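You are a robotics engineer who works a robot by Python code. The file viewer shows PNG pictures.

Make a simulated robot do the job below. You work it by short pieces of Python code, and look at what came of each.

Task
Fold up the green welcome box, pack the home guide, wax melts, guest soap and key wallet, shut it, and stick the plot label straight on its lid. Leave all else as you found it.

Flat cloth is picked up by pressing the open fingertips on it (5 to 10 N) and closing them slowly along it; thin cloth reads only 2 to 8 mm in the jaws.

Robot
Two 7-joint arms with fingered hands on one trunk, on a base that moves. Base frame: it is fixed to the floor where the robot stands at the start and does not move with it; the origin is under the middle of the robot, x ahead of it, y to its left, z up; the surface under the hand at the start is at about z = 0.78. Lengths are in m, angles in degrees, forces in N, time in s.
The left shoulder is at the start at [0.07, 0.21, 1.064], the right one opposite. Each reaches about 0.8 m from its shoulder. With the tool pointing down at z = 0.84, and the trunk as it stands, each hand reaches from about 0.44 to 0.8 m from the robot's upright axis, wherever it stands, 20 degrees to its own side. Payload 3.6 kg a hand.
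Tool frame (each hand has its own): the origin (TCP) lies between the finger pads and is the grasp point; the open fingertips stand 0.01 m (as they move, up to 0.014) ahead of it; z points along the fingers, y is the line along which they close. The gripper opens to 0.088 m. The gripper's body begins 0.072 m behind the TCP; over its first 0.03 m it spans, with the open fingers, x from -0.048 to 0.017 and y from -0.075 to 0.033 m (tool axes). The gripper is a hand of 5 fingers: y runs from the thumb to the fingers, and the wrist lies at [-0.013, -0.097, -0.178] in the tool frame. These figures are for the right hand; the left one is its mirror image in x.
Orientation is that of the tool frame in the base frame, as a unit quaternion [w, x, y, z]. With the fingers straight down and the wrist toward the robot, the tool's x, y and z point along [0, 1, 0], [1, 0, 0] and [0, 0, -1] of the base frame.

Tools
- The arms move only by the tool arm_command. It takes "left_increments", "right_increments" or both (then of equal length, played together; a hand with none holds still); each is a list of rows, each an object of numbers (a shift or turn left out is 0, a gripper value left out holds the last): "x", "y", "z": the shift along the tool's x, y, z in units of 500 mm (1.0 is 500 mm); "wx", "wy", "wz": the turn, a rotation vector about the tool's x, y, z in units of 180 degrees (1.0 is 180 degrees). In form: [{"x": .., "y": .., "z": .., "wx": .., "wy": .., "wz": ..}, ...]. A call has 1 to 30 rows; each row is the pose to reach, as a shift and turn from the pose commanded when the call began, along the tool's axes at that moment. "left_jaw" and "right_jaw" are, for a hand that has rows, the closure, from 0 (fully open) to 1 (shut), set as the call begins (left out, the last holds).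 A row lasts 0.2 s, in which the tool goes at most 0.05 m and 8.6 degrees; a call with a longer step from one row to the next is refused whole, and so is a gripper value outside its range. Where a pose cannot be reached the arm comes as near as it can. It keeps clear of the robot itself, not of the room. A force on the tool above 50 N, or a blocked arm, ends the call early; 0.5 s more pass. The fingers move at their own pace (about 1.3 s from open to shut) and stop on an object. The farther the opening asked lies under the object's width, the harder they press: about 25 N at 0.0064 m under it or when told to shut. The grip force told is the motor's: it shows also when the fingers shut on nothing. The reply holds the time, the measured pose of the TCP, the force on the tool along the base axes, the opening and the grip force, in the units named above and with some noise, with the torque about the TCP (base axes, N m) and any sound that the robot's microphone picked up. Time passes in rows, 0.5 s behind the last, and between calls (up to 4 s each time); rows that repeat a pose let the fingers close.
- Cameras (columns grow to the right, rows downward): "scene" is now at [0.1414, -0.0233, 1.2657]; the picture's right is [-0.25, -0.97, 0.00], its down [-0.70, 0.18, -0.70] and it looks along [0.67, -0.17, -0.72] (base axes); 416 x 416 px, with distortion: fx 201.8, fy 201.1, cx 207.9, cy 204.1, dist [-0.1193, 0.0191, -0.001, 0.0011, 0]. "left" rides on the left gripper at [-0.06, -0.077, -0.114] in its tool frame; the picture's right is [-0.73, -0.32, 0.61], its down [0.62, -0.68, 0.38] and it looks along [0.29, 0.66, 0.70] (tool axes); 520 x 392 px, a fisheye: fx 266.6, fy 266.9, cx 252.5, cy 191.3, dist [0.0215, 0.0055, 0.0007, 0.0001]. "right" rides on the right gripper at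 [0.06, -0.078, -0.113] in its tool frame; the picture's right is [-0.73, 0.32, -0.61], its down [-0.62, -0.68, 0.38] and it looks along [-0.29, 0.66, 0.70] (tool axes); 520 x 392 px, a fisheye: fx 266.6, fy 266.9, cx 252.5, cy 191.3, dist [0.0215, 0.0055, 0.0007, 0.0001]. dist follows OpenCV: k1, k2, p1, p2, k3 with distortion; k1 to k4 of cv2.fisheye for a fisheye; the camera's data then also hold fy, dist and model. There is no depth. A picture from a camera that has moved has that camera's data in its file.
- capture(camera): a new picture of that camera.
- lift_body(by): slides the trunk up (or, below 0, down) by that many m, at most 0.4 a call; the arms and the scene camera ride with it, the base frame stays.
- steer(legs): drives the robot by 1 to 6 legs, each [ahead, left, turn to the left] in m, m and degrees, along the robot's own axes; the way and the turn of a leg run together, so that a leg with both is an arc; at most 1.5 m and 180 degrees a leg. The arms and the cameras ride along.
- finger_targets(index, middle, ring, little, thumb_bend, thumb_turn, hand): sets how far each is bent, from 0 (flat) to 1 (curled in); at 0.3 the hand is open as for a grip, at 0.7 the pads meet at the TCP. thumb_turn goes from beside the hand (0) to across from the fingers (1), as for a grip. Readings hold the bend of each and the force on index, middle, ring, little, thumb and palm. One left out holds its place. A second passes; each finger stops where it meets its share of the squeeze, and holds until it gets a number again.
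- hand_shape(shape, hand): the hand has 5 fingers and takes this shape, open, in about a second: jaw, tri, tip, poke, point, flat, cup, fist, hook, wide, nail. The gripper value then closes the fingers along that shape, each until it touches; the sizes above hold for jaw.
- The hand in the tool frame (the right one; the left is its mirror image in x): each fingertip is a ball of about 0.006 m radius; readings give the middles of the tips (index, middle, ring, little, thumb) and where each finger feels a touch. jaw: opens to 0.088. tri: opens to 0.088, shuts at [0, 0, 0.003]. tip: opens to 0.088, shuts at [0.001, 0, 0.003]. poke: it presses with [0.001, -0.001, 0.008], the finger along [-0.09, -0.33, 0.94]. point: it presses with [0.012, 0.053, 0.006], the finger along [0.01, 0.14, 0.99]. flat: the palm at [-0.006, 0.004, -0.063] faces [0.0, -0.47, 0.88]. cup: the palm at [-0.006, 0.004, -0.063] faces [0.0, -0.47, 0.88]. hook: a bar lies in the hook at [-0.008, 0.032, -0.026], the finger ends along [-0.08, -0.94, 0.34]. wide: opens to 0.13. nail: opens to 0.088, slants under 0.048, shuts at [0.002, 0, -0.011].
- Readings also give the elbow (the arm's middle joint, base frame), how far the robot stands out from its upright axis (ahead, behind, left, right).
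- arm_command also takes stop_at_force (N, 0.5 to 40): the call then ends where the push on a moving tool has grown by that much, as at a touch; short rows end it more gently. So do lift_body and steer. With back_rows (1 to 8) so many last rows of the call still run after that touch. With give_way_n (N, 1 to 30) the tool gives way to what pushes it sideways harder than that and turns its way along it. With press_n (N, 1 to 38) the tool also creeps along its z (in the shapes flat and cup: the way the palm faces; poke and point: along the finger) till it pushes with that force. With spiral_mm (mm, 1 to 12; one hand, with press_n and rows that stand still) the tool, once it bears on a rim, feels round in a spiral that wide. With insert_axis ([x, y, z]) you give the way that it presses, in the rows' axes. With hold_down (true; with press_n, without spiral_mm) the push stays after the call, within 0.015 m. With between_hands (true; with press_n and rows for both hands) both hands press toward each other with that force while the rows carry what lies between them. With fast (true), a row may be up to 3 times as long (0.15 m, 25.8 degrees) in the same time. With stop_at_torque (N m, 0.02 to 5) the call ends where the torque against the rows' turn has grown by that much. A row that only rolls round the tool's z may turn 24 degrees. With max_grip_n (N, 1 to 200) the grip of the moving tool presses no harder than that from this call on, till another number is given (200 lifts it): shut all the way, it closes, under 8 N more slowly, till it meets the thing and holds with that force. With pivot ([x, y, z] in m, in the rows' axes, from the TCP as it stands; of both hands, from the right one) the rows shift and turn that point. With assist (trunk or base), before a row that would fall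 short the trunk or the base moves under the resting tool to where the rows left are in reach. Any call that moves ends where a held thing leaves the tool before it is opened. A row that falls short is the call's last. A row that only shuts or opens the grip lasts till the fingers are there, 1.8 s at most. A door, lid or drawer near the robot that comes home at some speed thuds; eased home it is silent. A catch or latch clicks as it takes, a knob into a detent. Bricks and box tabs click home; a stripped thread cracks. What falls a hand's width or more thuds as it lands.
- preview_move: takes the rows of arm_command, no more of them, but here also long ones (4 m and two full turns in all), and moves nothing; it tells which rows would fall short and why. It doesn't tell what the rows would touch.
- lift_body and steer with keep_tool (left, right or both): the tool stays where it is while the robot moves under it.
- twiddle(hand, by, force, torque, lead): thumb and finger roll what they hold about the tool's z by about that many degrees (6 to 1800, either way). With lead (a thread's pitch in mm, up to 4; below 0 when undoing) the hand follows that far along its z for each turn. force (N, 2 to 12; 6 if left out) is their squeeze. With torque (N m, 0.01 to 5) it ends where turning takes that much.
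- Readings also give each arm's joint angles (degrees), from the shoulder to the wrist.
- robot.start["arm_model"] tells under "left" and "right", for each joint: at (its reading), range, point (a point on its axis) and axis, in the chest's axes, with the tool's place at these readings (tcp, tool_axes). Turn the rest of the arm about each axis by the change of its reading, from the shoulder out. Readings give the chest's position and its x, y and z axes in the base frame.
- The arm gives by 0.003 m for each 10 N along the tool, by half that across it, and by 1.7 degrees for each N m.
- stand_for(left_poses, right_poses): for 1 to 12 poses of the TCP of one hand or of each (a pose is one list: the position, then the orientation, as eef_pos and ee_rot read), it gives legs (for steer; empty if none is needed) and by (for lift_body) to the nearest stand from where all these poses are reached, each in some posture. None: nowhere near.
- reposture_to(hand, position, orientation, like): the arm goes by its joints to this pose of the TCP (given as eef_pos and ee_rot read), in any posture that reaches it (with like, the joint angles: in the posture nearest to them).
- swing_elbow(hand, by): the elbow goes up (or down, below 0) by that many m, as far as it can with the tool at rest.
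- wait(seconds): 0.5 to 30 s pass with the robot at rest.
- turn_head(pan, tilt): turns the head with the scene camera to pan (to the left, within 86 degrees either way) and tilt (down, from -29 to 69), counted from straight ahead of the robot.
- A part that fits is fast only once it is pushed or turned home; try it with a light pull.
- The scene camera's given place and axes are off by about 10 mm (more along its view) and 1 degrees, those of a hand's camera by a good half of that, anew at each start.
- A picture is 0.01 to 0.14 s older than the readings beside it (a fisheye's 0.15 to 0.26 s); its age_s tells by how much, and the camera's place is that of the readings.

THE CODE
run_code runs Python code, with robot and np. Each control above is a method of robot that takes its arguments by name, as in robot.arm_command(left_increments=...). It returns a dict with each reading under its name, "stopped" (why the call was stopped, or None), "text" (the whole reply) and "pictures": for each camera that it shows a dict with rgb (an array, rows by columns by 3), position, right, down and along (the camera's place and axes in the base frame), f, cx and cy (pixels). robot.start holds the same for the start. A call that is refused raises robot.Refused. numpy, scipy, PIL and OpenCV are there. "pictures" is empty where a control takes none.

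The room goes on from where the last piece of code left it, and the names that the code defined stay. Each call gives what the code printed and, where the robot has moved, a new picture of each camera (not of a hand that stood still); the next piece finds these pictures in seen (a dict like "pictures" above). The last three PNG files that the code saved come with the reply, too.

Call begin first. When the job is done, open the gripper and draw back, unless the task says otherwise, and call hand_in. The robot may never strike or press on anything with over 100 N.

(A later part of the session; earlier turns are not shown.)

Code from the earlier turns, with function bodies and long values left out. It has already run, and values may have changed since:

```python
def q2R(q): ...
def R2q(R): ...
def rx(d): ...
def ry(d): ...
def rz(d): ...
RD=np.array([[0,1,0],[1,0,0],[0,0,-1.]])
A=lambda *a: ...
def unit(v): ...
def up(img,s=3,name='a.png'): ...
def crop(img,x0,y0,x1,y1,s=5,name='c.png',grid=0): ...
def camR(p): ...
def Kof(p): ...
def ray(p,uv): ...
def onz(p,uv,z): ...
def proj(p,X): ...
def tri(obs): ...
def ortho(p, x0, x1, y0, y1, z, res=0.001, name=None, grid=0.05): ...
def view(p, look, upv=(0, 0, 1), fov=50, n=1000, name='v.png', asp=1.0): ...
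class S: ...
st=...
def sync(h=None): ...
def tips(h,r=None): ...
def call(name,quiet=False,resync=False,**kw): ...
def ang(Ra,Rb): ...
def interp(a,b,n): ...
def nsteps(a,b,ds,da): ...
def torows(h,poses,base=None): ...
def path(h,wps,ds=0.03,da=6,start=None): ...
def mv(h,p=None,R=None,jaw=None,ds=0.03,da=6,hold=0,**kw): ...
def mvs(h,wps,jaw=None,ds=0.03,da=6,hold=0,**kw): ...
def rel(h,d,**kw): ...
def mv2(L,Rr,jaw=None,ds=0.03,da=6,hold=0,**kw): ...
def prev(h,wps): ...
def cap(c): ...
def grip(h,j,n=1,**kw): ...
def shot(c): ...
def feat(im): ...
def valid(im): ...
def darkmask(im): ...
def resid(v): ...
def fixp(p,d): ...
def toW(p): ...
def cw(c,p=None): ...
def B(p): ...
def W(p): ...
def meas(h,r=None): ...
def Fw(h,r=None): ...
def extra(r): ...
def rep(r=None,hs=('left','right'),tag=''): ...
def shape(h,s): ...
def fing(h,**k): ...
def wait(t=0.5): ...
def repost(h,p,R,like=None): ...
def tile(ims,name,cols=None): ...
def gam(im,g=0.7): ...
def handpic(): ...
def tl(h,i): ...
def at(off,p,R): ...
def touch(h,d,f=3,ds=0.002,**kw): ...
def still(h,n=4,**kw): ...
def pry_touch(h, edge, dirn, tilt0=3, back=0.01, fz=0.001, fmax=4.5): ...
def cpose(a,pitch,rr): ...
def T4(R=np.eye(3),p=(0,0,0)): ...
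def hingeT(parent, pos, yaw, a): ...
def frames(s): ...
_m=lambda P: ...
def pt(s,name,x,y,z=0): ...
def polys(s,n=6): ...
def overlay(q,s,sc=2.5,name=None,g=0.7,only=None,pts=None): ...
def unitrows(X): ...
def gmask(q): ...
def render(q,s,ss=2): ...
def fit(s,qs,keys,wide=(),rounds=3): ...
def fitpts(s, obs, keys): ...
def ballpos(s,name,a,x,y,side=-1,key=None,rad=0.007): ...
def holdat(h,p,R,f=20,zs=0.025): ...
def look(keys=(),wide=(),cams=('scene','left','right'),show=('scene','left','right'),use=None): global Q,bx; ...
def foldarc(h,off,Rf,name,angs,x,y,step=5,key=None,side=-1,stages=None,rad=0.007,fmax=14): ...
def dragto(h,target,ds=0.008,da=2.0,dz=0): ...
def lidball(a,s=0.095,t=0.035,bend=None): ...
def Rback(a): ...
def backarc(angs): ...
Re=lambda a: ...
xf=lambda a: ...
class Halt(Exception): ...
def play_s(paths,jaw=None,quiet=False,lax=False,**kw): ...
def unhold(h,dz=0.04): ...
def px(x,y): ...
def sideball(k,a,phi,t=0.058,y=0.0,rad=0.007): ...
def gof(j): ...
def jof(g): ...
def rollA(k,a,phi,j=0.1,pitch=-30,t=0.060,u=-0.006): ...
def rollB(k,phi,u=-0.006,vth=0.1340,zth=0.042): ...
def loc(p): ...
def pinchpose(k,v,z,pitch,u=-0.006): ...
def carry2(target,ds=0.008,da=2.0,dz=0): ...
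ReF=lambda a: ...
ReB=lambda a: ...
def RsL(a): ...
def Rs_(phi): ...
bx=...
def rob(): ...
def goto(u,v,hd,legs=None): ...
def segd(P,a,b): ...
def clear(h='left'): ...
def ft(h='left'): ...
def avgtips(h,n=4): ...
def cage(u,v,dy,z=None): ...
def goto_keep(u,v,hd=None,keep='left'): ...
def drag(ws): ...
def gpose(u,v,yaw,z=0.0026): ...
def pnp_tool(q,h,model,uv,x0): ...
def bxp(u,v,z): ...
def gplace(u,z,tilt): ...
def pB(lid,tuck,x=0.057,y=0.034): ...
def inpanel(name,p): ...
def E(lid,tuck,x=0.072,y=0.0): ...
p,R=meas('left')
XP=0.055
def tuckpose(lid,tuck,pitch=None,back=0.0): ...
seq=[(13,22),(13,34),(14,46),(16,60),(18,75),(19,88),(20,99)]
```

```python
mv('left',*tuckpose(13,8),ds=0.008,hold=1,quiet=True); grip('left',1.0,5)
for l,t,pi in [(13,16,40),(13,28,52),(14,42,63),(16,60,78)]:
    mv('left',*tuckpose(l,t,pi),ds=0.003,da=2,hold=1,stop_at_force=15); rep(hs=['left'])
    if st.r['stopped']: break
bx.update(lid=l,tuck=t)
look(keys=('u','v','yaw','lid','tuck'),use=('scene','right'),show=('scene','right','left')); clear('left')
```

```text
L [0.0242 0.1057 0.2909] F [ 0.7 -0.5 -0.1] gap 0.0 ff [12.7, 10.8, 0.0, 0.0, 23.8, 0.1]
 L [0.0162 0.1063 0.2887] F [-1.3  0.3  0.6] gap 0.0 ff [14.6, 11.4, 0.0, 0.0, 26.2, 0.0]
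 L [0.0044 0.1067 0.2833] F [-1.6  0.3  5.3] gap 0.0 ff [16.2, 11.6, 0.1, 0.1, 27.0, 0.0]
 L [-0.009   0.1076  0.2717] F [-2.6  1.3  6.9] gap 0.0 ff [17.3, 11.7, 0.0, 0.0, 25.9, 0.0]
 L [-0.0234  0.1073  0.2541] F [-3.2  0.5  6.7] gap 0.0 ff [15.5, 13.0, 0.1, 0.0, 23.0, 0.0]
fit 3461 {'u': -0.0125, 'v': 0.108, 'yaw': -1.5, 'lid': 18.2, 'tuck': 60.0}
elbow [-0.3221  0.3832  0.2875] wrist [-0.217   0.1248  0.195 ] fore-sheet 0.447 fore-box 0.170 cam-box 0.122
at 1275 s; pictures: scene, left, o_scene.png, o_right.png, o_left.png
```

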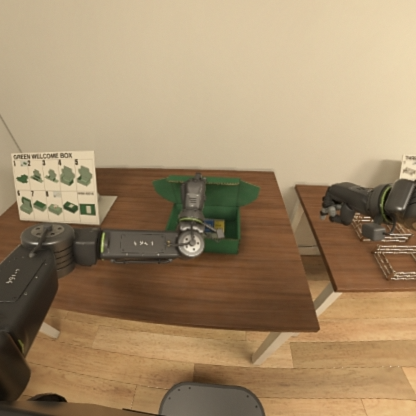

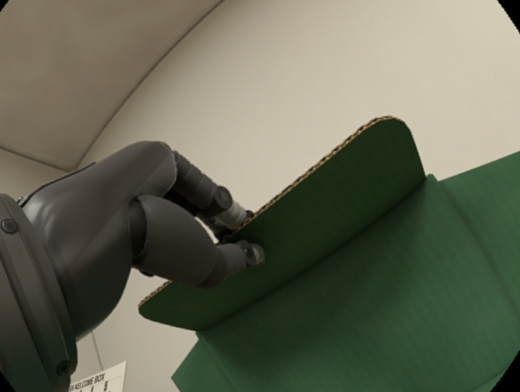

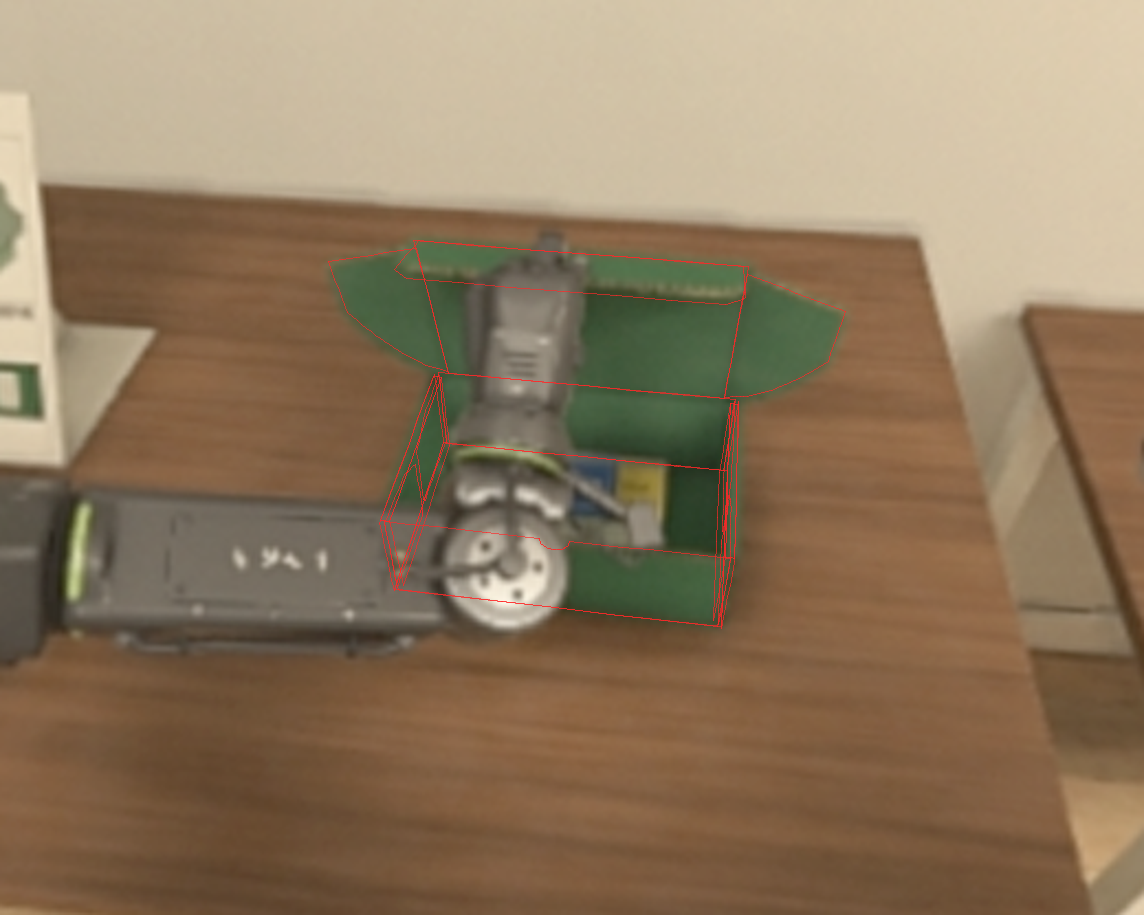

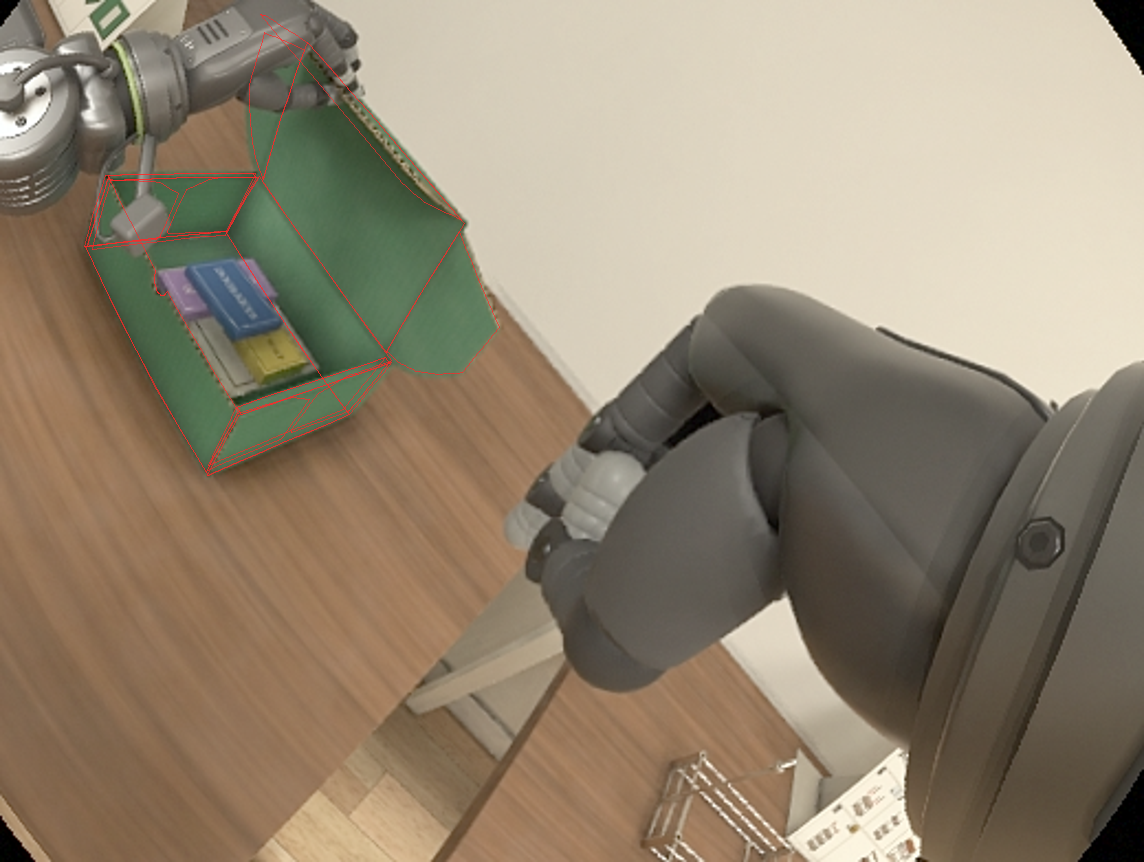

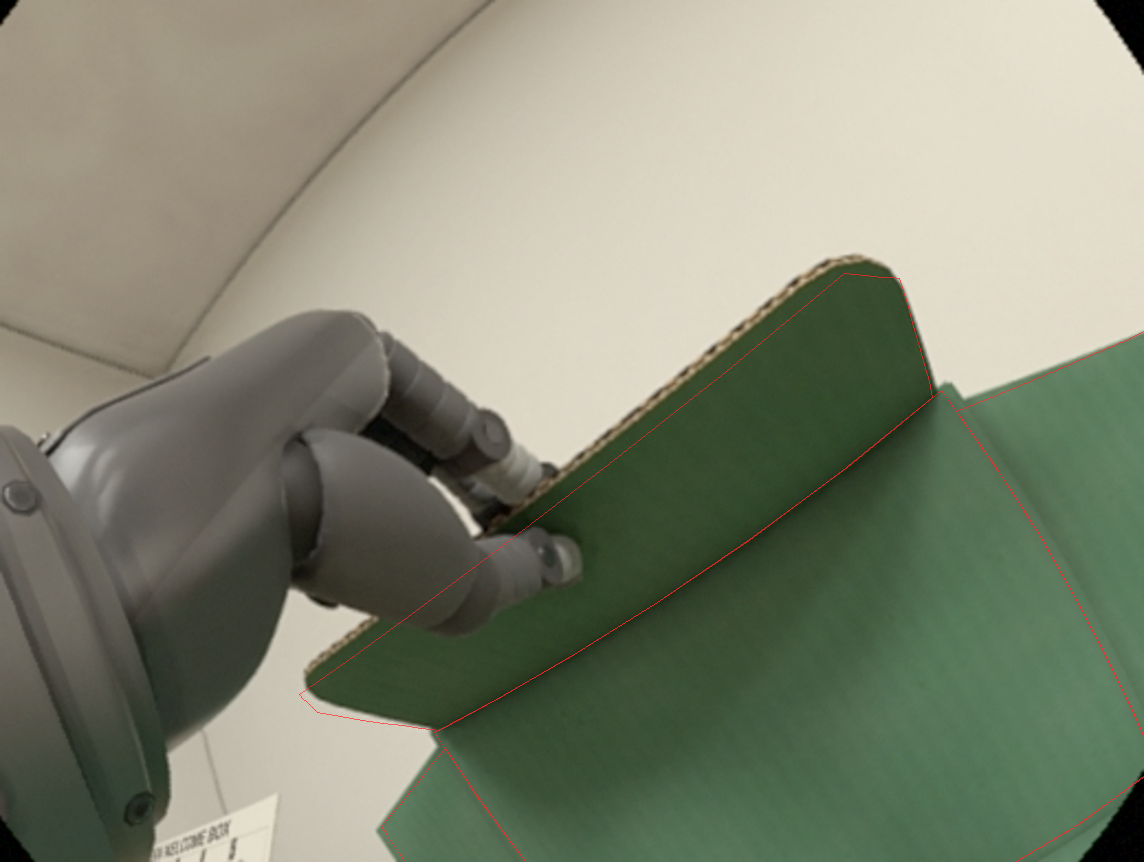

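```python
look(keys=('lid','tuck'),show=())
mv('left',*tuckpose(19,72,88),ds=0.003,da=2,hold=1,stop_at_force=8); rep(hs=['left']); clear('left')
still('left',2,max_grip_n=14)
for l,t,pi in [(20,86,93),(21,99,95)]:
    mv('left',*tuckpose(l,t,pi),ds=0.003,da=2,hold=1,stop_at_force=6); rep(hs=['left'])
    if st.r['stopped']: break
bx.update(lid=l,tuck=t-4)
look(keys=('u','v','yaw','lid','tuck'),show=('scene','right','left')); clear('left')
```

```text
fit 10028 {'lid': 18.8, 'tuck': 56.2}
 L [-0.0303  0.107   0.2374] F [-3.3  0.   6.4] gap 0.0 ff [15.4, 13.4, 0.0, 0.0, 23.0, 0.0]
elbow [-0.3407  0.3695  0.2428] wrist [-0.2106  0.1243  0.1456] fore-sheet 0.446 fore-box 0.136 cam-box 0.100
 L [-0.0298  0.1081  0.2364] F [-1.4  0.   4.4] gap 0.0 ff [10.7, 7.6, 0.1, 0.0, 14.5, 0.1]
 L [-0.0316  0.1062  0.2206] F [-1.5  0.3  4.4] gap 0.0 ff [12.9, 7.5, 0.0, 0.1, 15.3, 0.0]
 L [-0.0295  0.1074  0.2124] F [-2.   1.7  6.6] gap 0.0 ff [16.4, 7.0, 0.0, 0.0, 16.8, 0.0]
   >> stopped in row 6 (left hand): the force on the tool changed by as much as was asked; the commanded pose now lies on the row's line, as far along as the tool got
 L [-0.0295  0.1074  0.2124] F [-2.   1.7  6.6] gap 0.0 ff [16.4, 7.0, 0.0, 0.0, 16.8, 0.0]
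   >> stopped in row 6 (left hand): the force on the tool changed by as much as was asked; the commanded pose now lies on the row's line, as far along as the tool got
fit 8445 {'u': -0.008, 'v': 0.106, 'yaw': -0.5, 'lid': 24.8, 'tuck': 95.0}
elbow [-0.3755  0.3448  0.1782] wrist [-0.1955  0.1237  0.0964] fore-sheet 0.447 fore-box 0.109 cam-box 0.066
at 1282 s; pictures: scene, left, o_scene.png, o_right.png, o_left.png
```

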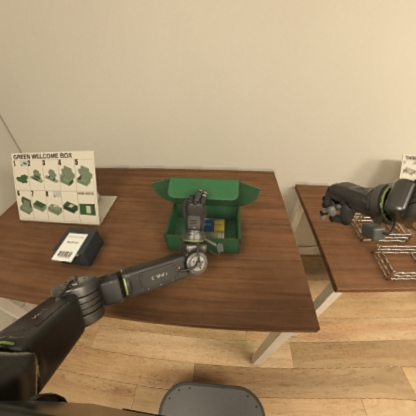

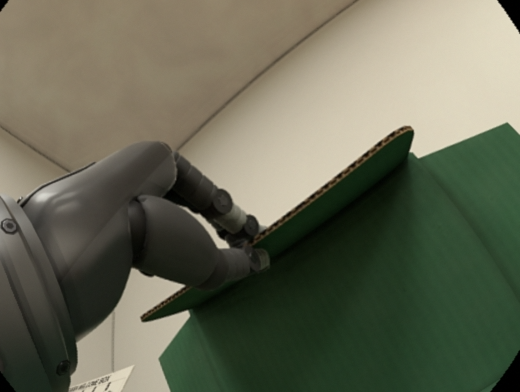

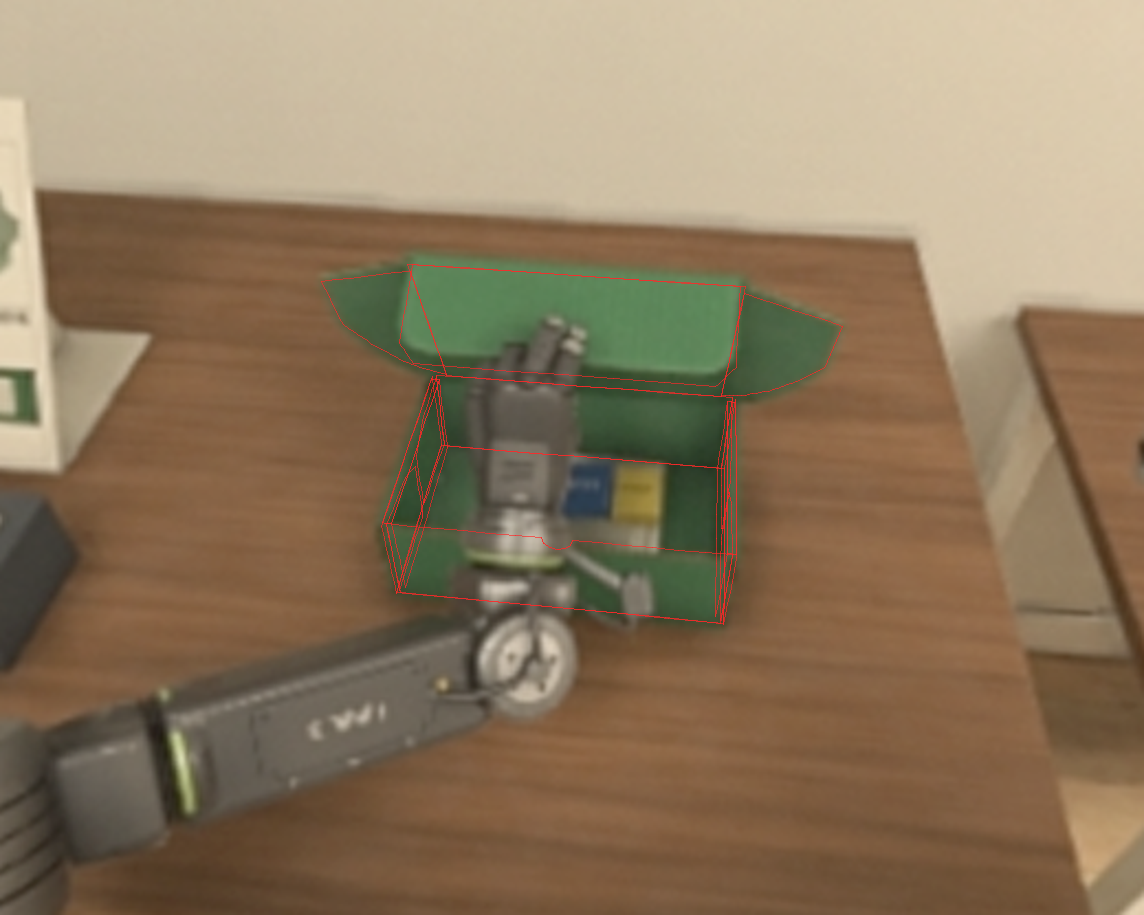

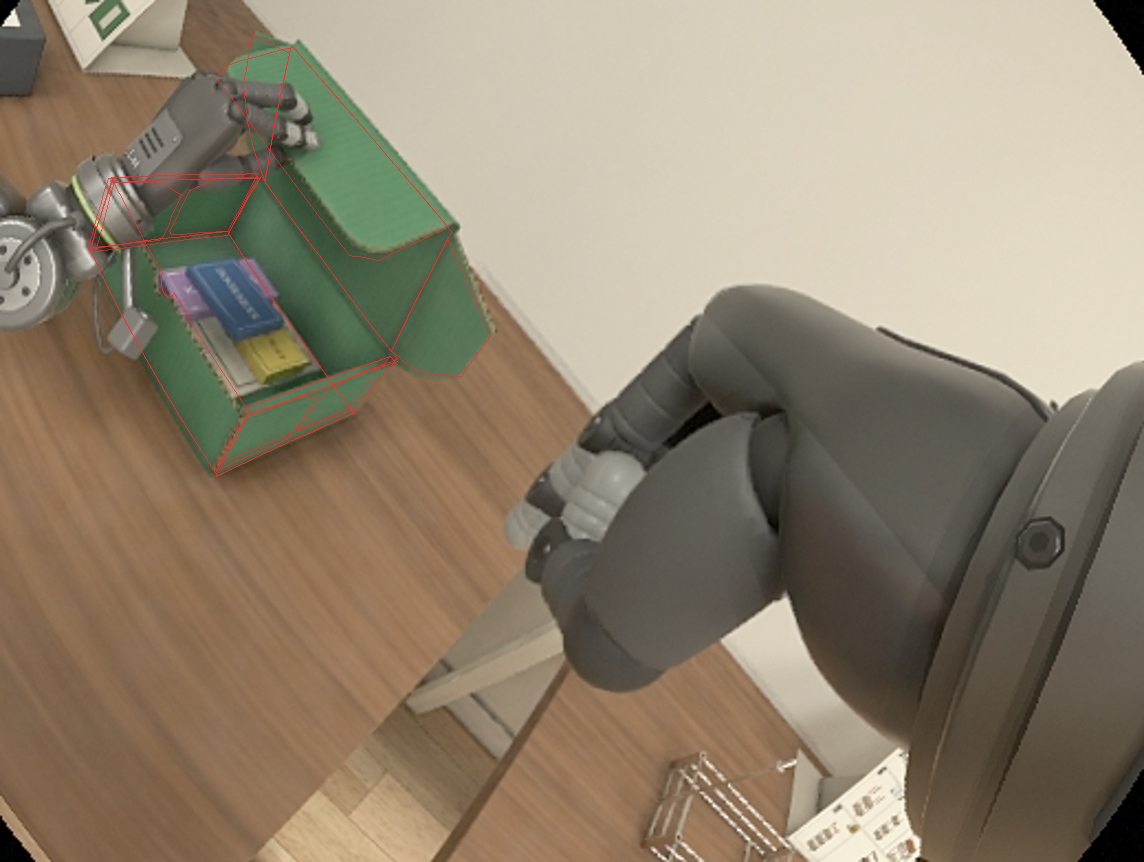

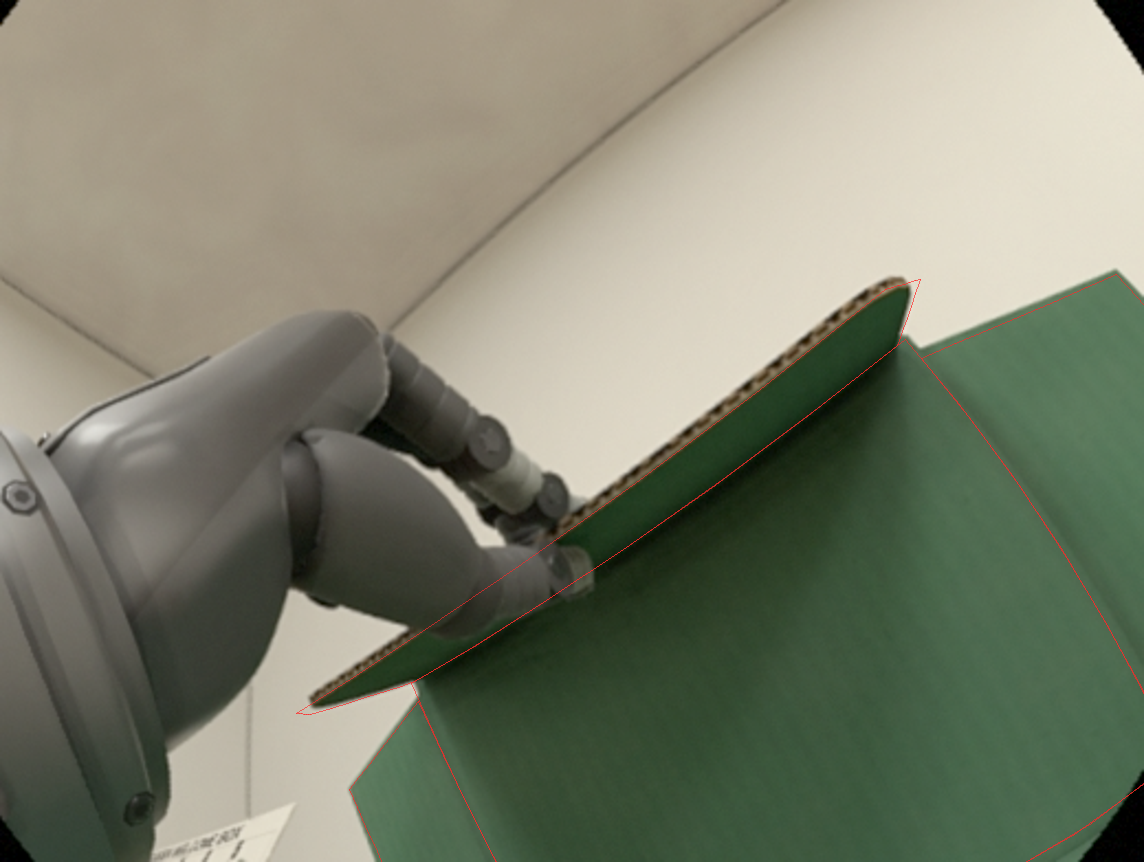

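```python
sync('left')
mvs('left',[tuckpose(22,80,88),tuckpose(17,63,77)],ds=0.004,da=2.5,hold=1,lax=True); 
grip('left',0.5,4,max_grip_n=200); p,R=st.cmd['left']
mv('left',p-0.05*R[:,2],R,ds=0.01,quiet=True)
mv('left',A(-0.19,0.24,0.27),rz(-25)@ry(-35)@RD,quiet=True,hold=2); wait(0.5); clear('left')
bx.update(lid=14,tuck=62)
look(keys=('u','v','yaw','lid','tuck'),show=('scene','right','left'))
```

```text
L [-0.0179  0.1061  0.2455] F [0.4 0.3 1. ] gap 0.0 ff [8.6, 6.9, 0.1, 0.1, 14.1, 0.0]
 L [-0.0178  0.106   0.2451] F [-1.4 -0.7  0. ] gap 0.0433 ff [0.0, 0.2, 0.0, 0.1, 0.1, 0.0]
elbow [-0.5248  0.5601  0.3653] wrist [-0.3445  0.3307  0.3634] fore-sheet 0.520 fore-box 0.365 cam-box 0.312
fit 4025 {'u': -0.011, 'v': 0.105, 'yaw': -1.0, 'lid': 16.0, 'tuck': 64.0}
at 1292 s; pictures: scene, left, o_scene.png, o_right.png, o_left.png
```

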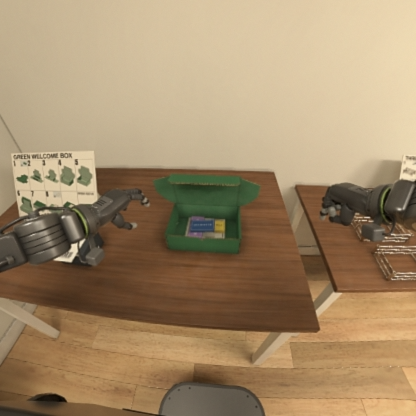

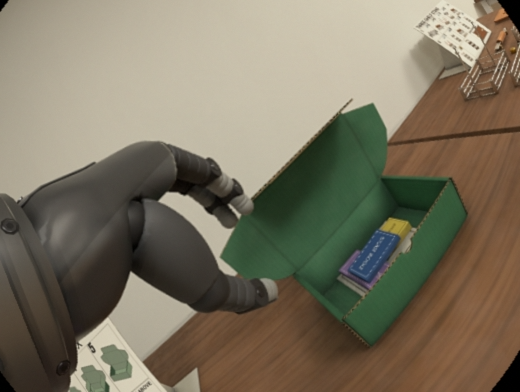

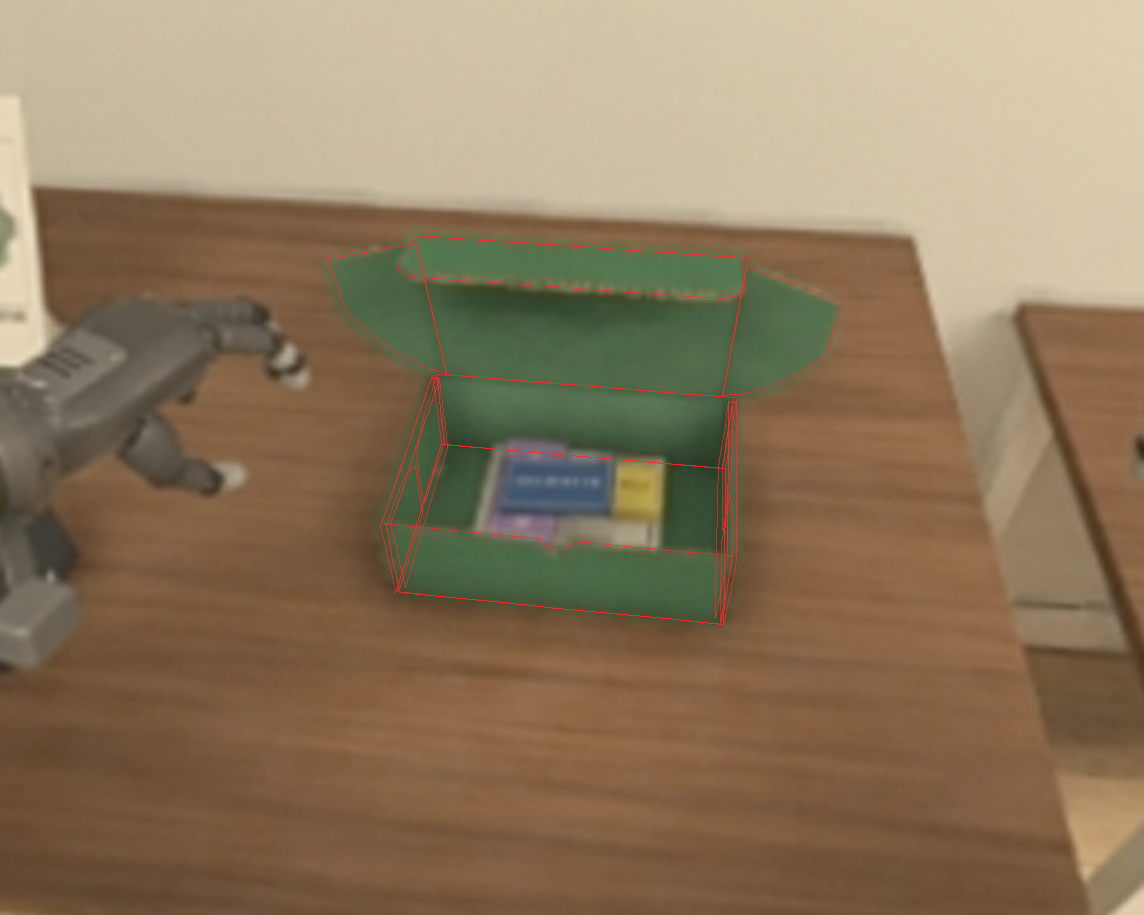

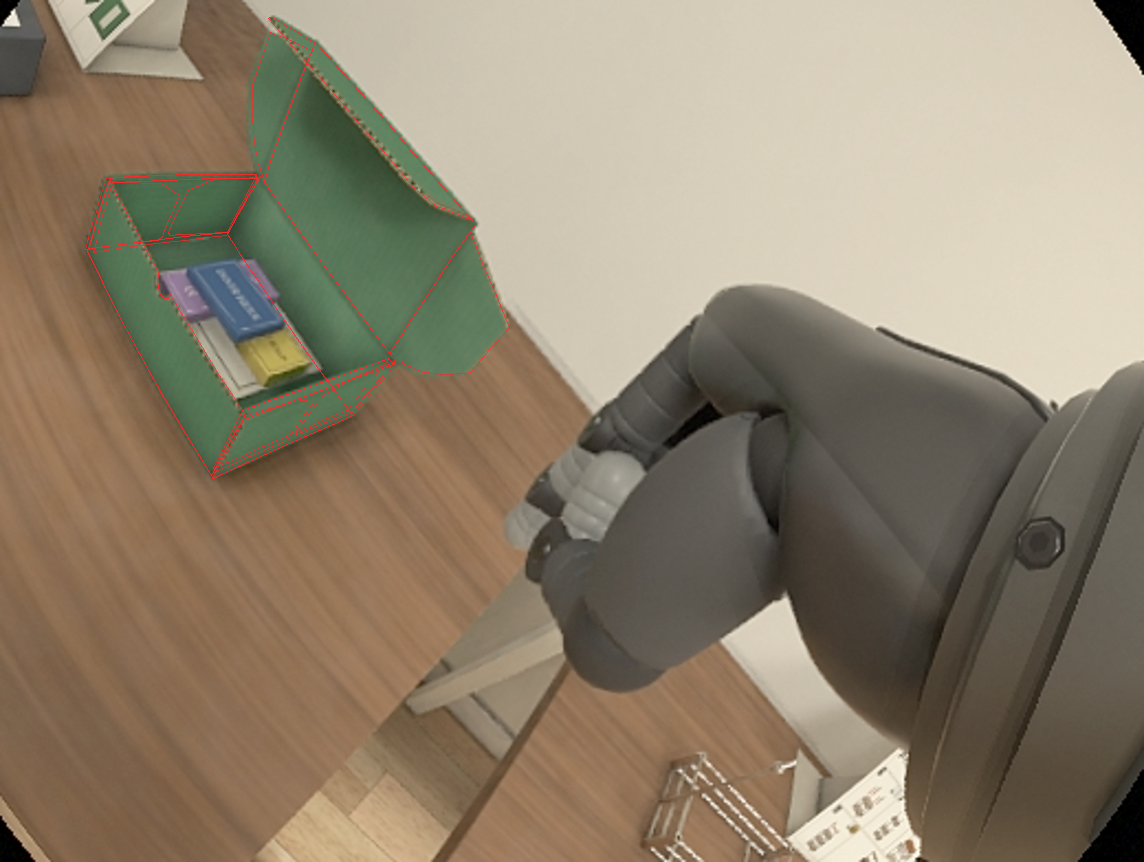

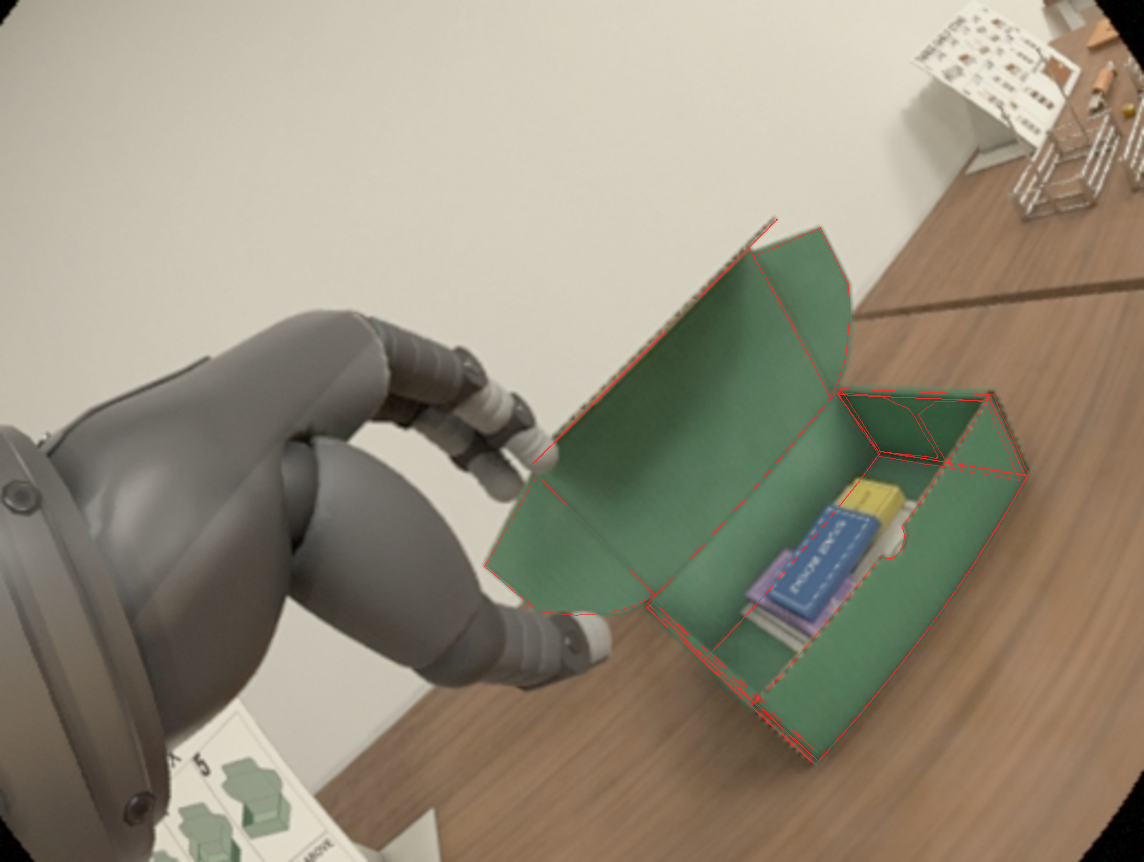

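```python
goto(-0.60,0.11,rob()[1])
shape('right','tri'); grip('right',0.6,2,quiet=True)
def frontpinch(v,z=0.060,pitch=0): 
    R=rz(bx['yaw'])@ry(pitch)@RD; return at(A(0,0,0.003),pt(bx,'front',z-0.004,-v),R)
p,R=frontpinch(0.02); print(p)
w=[(p+[-0.02,-0.06,0.12],R),(p+[0,0,0.05],R),(p,R),(p+[-0.07,0,0],R)]
print(prev('right',w))
mvs('right',w[:2],ds=0.025,hold=2); look(keys=('u','v','yaw'),show=('right',)); clear('right')
```

```text
robot (array([-0.598 ,  0.1119]), -0.40000000000000036)
[-0.0907  0.1263  0.06  ]
every row is in reach
 R [-0.091   0.1265  0.1093] F [-0.7 -0.2 -0.1] gap 0.0357 ff [0.0, 0.0, 0.0, 0.1, 0.1, 0.0]
fit 15334 {'u': -0.013, 'v': 0.1067, 'yaw': -0.5}
elbow [-0.2254 -0.1454  0.4238] wrist [-0.1879  0.115   0.2875] fore-sheet 0.524 fore-box 0.158 cam-box 0.137
at 1300 s; pictures: scene, right, left, o_right.png
```

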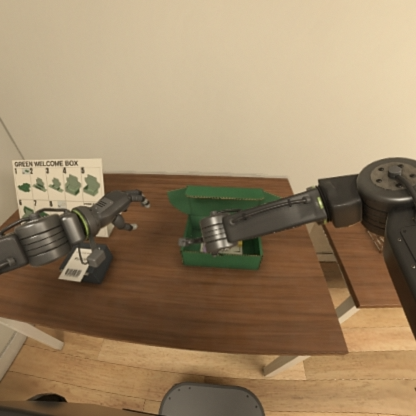

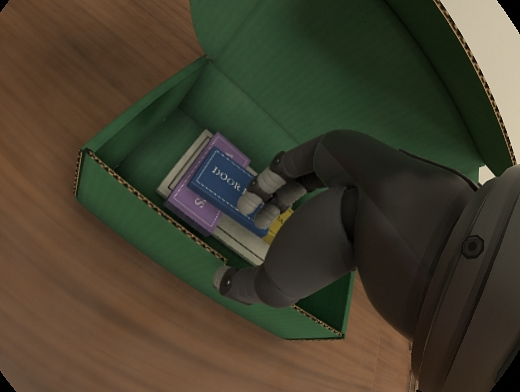

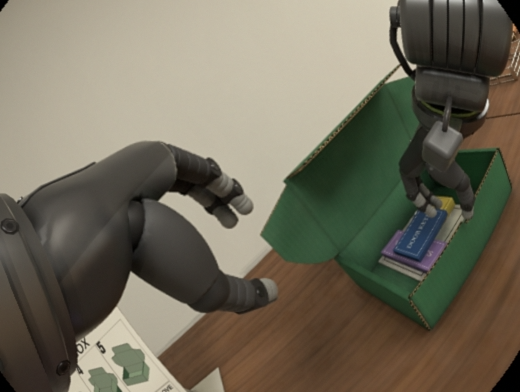

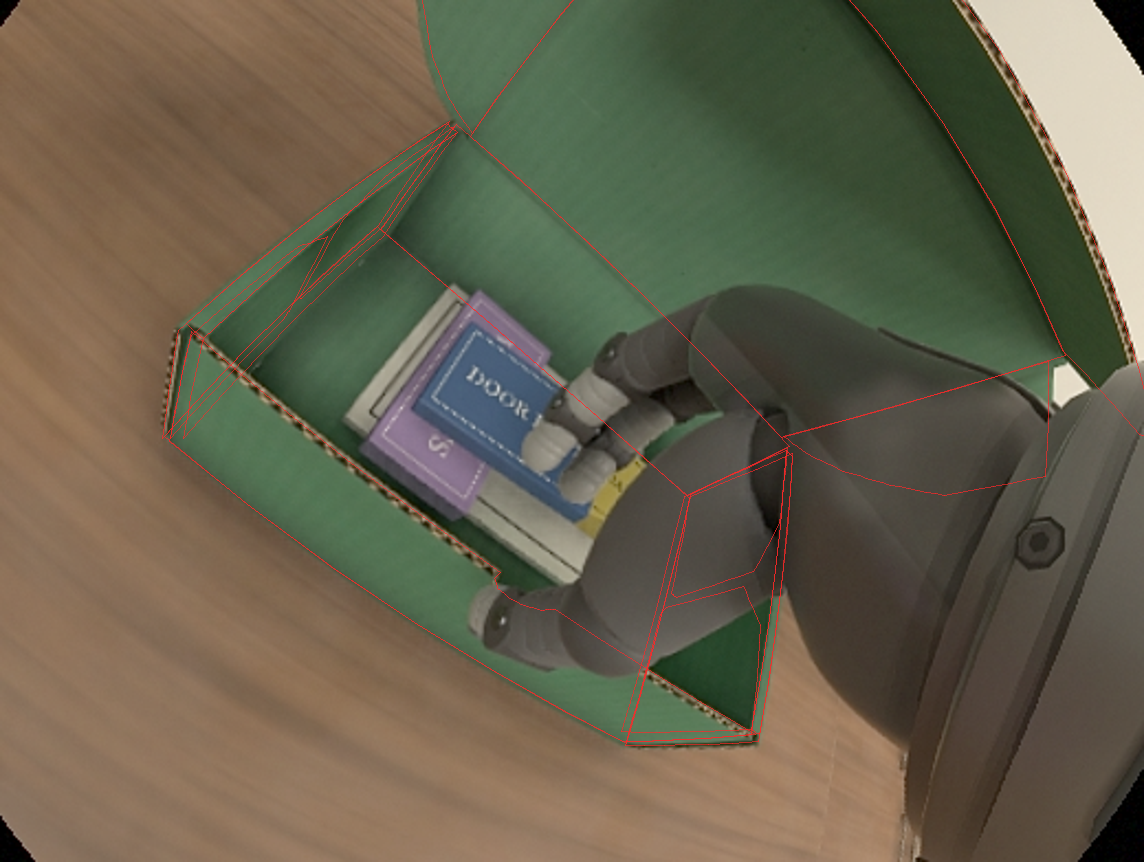

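```python
p,R=frontpinch(0.02)
mv('right',p,R,ds=0.01,hold=1,quiet=True); grip('right',1.0,5,max_grip_n=200)
mv('right',p+[-0.07,0,0.0],rz(0.5)@R,ds=0.005,hold=2)
shape('left','point'); fing('left',index=0.0); wait(2); print(ft('left')[0],st.r['left_bend'])
bx.update(u=bx['u']-0.068,yaw=0,front=89)
look(keys=('u','v','yaw','lid','tuck','dL'),show=('left','right','scene'))
```

```text
R [-0.0925  0.1269  0.0604] F [0.1 0.3 0.2] gap 0.0001 ff [10.2, 11.7, 0.0, 0.0, 22.6, 0.1]
 R [-0.1623  0.1261  0.0592] F [2.3 0.7 0.7] gap 0.0001 ff [12.0, 12.6, 0.0, 0.0, 22.6, 0.0]
[-0.0114  0.081  -0.0213] [0.0, 1.0, 1.0, 0.99, 0.99, 0.87]
fit 17248 {'u': -0.081, 'v': 0.109, 'yaw': 0.2, 'lid': 15.5, 'tuck': 56.8, 'dL': 1.2}
at 1313 s; pictures: scene, right, left, o_left.png, o_right.png, o_scene.png
```

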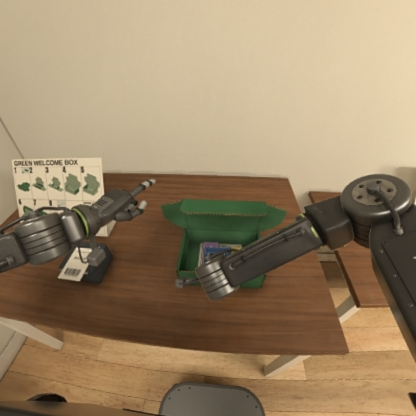

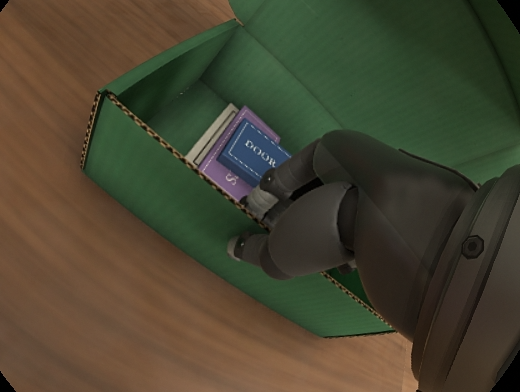

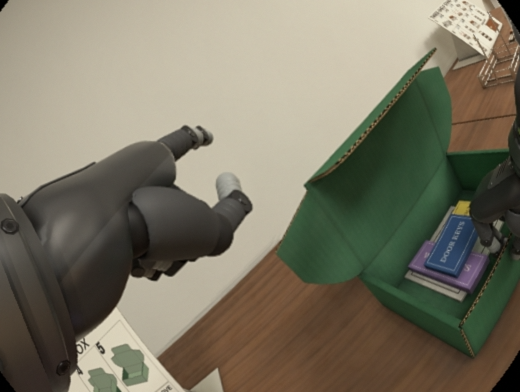

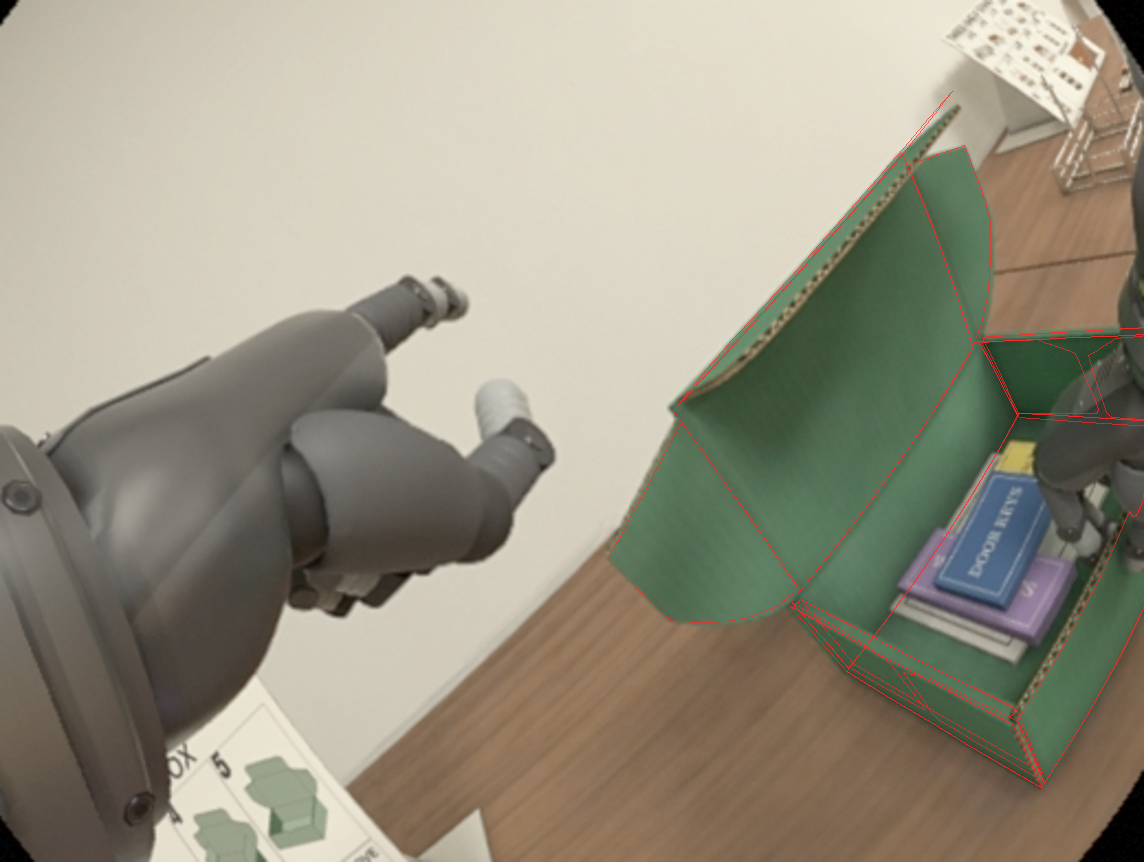

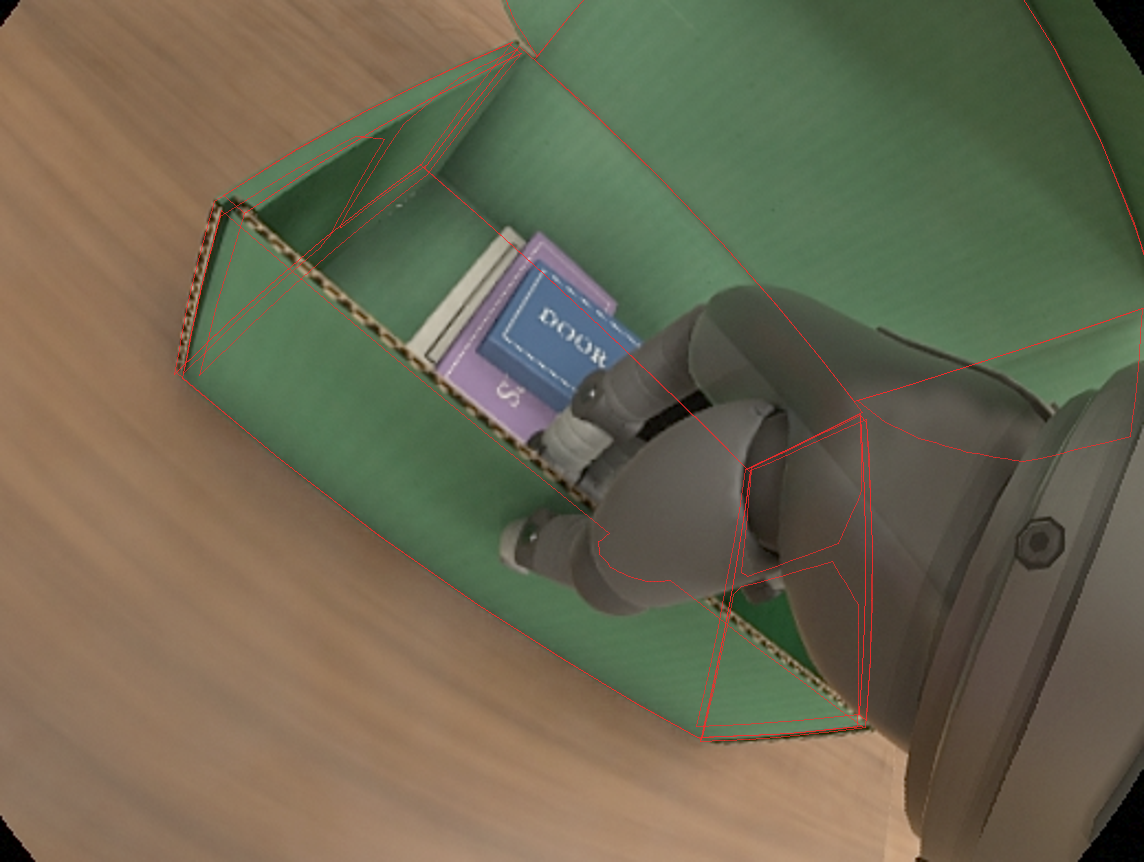

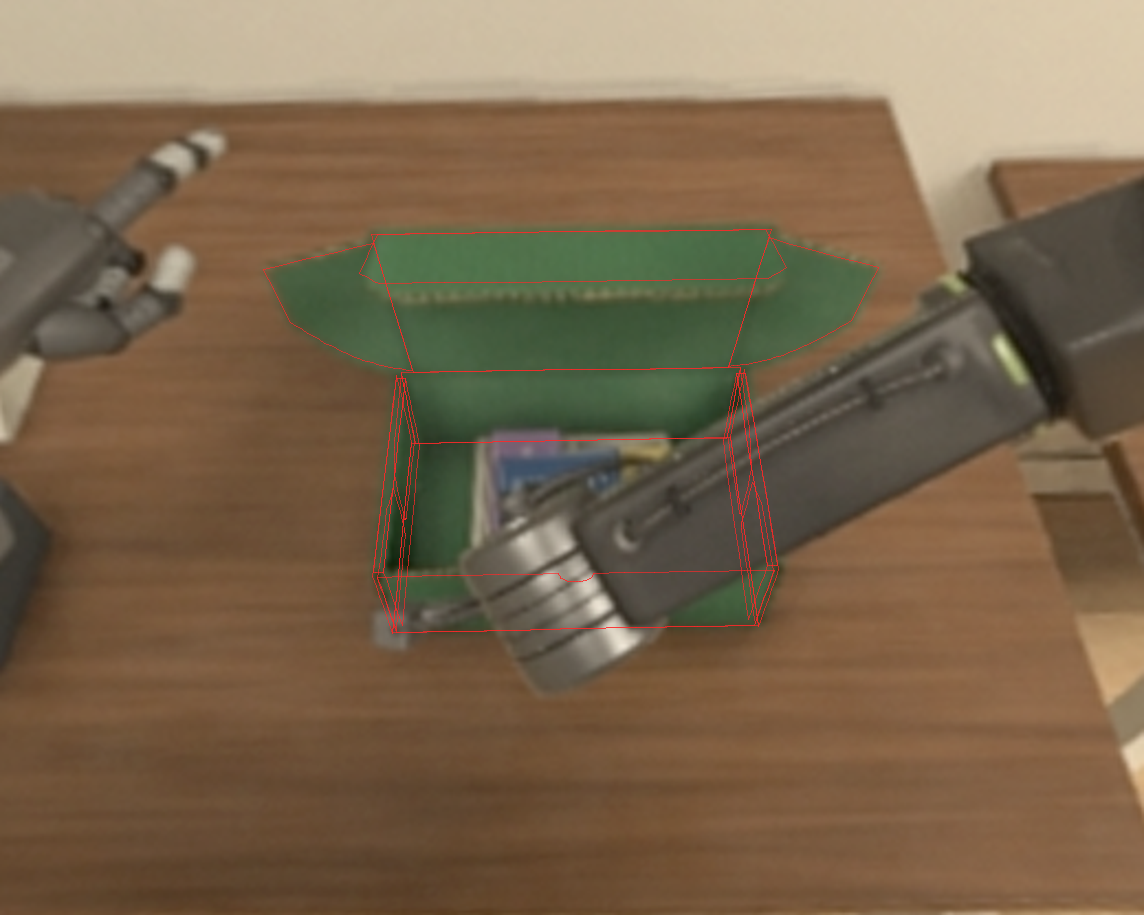

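```python
bx.update(tuck=64,front=90.5,lid=16,dL=0,dR=5)
il=ft('left')[0].copy()
still('right',8,press_n=10,hold_down=True)
RL=rz(-85)@ry(5)@RD
def pD(side,beta,lid,x=0.049,y=0.058): 
    return ballpos({**bx,'lid':lid},'d'+side,beta,x,-y if side=='L' else y)
a0=pD('L',0,16)
w=[(A(-0.15,0.36,0.22),rz(-55)@ry(-10)@RD),at(il,a0+[-0.02,0.05,0.03],RL),at(il,a0+[0.012,0.045,0.0],RL),at(il,a0+[0.012,0,0],RL)]
print(prev('left',w+[at(il,pD('L',60,29),RL),at(il,pD('L',116,13),RL)]))
mvs('left',w[:2],ds=0.025,quiet=True); clear('left'); mvs('left',w[2:],ds=0.012,hold=1); clear('left'); rep()
look(show=('left','scene'))
```

```text
R [-0.1624  0.1274  0.0588] F [ 0.5 -0.8 10. ] gap 0.0001 ff [12.2, 12.5, 0.0, 0.0, 24.6, 0.0]
every row is in reach
elbow [-0.3047  0.5323  0.34  ] wrist [-0.0136  0.4858  0.3378] fore-sheet 0.176 fore-box 0.235 cam-box 0.195
 L [0.0112 0.3528 0.1234] F [-0.2  0.1  0. ] gap 0.0405 ff [0.0, 0.1, 0.0, 0.0, 0.1, 0.1]
elbow [-0.2712  0.4893  0.3492] wrist [0.0171 0.4353 0.3089] fore-sheet 0.167 fore-box 0.182 cam-box 0.131
 L [0.0112 0.3528 0.1234] F [-0.2  0.1  0. ] gap 0.0405 ff [0.0, 0.1, 0.0, 0.0, 0.1, 0.1]
 R [-0.1625  0.1275  0.0585] F [2.2 0.6 9.7] gap 0.0001 ff [13.3, 13.2, 0.0, 0.0, 23.9, 0.0]
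at 1321 s; pictures: scene, left, o_left.png, o_scene.png
```

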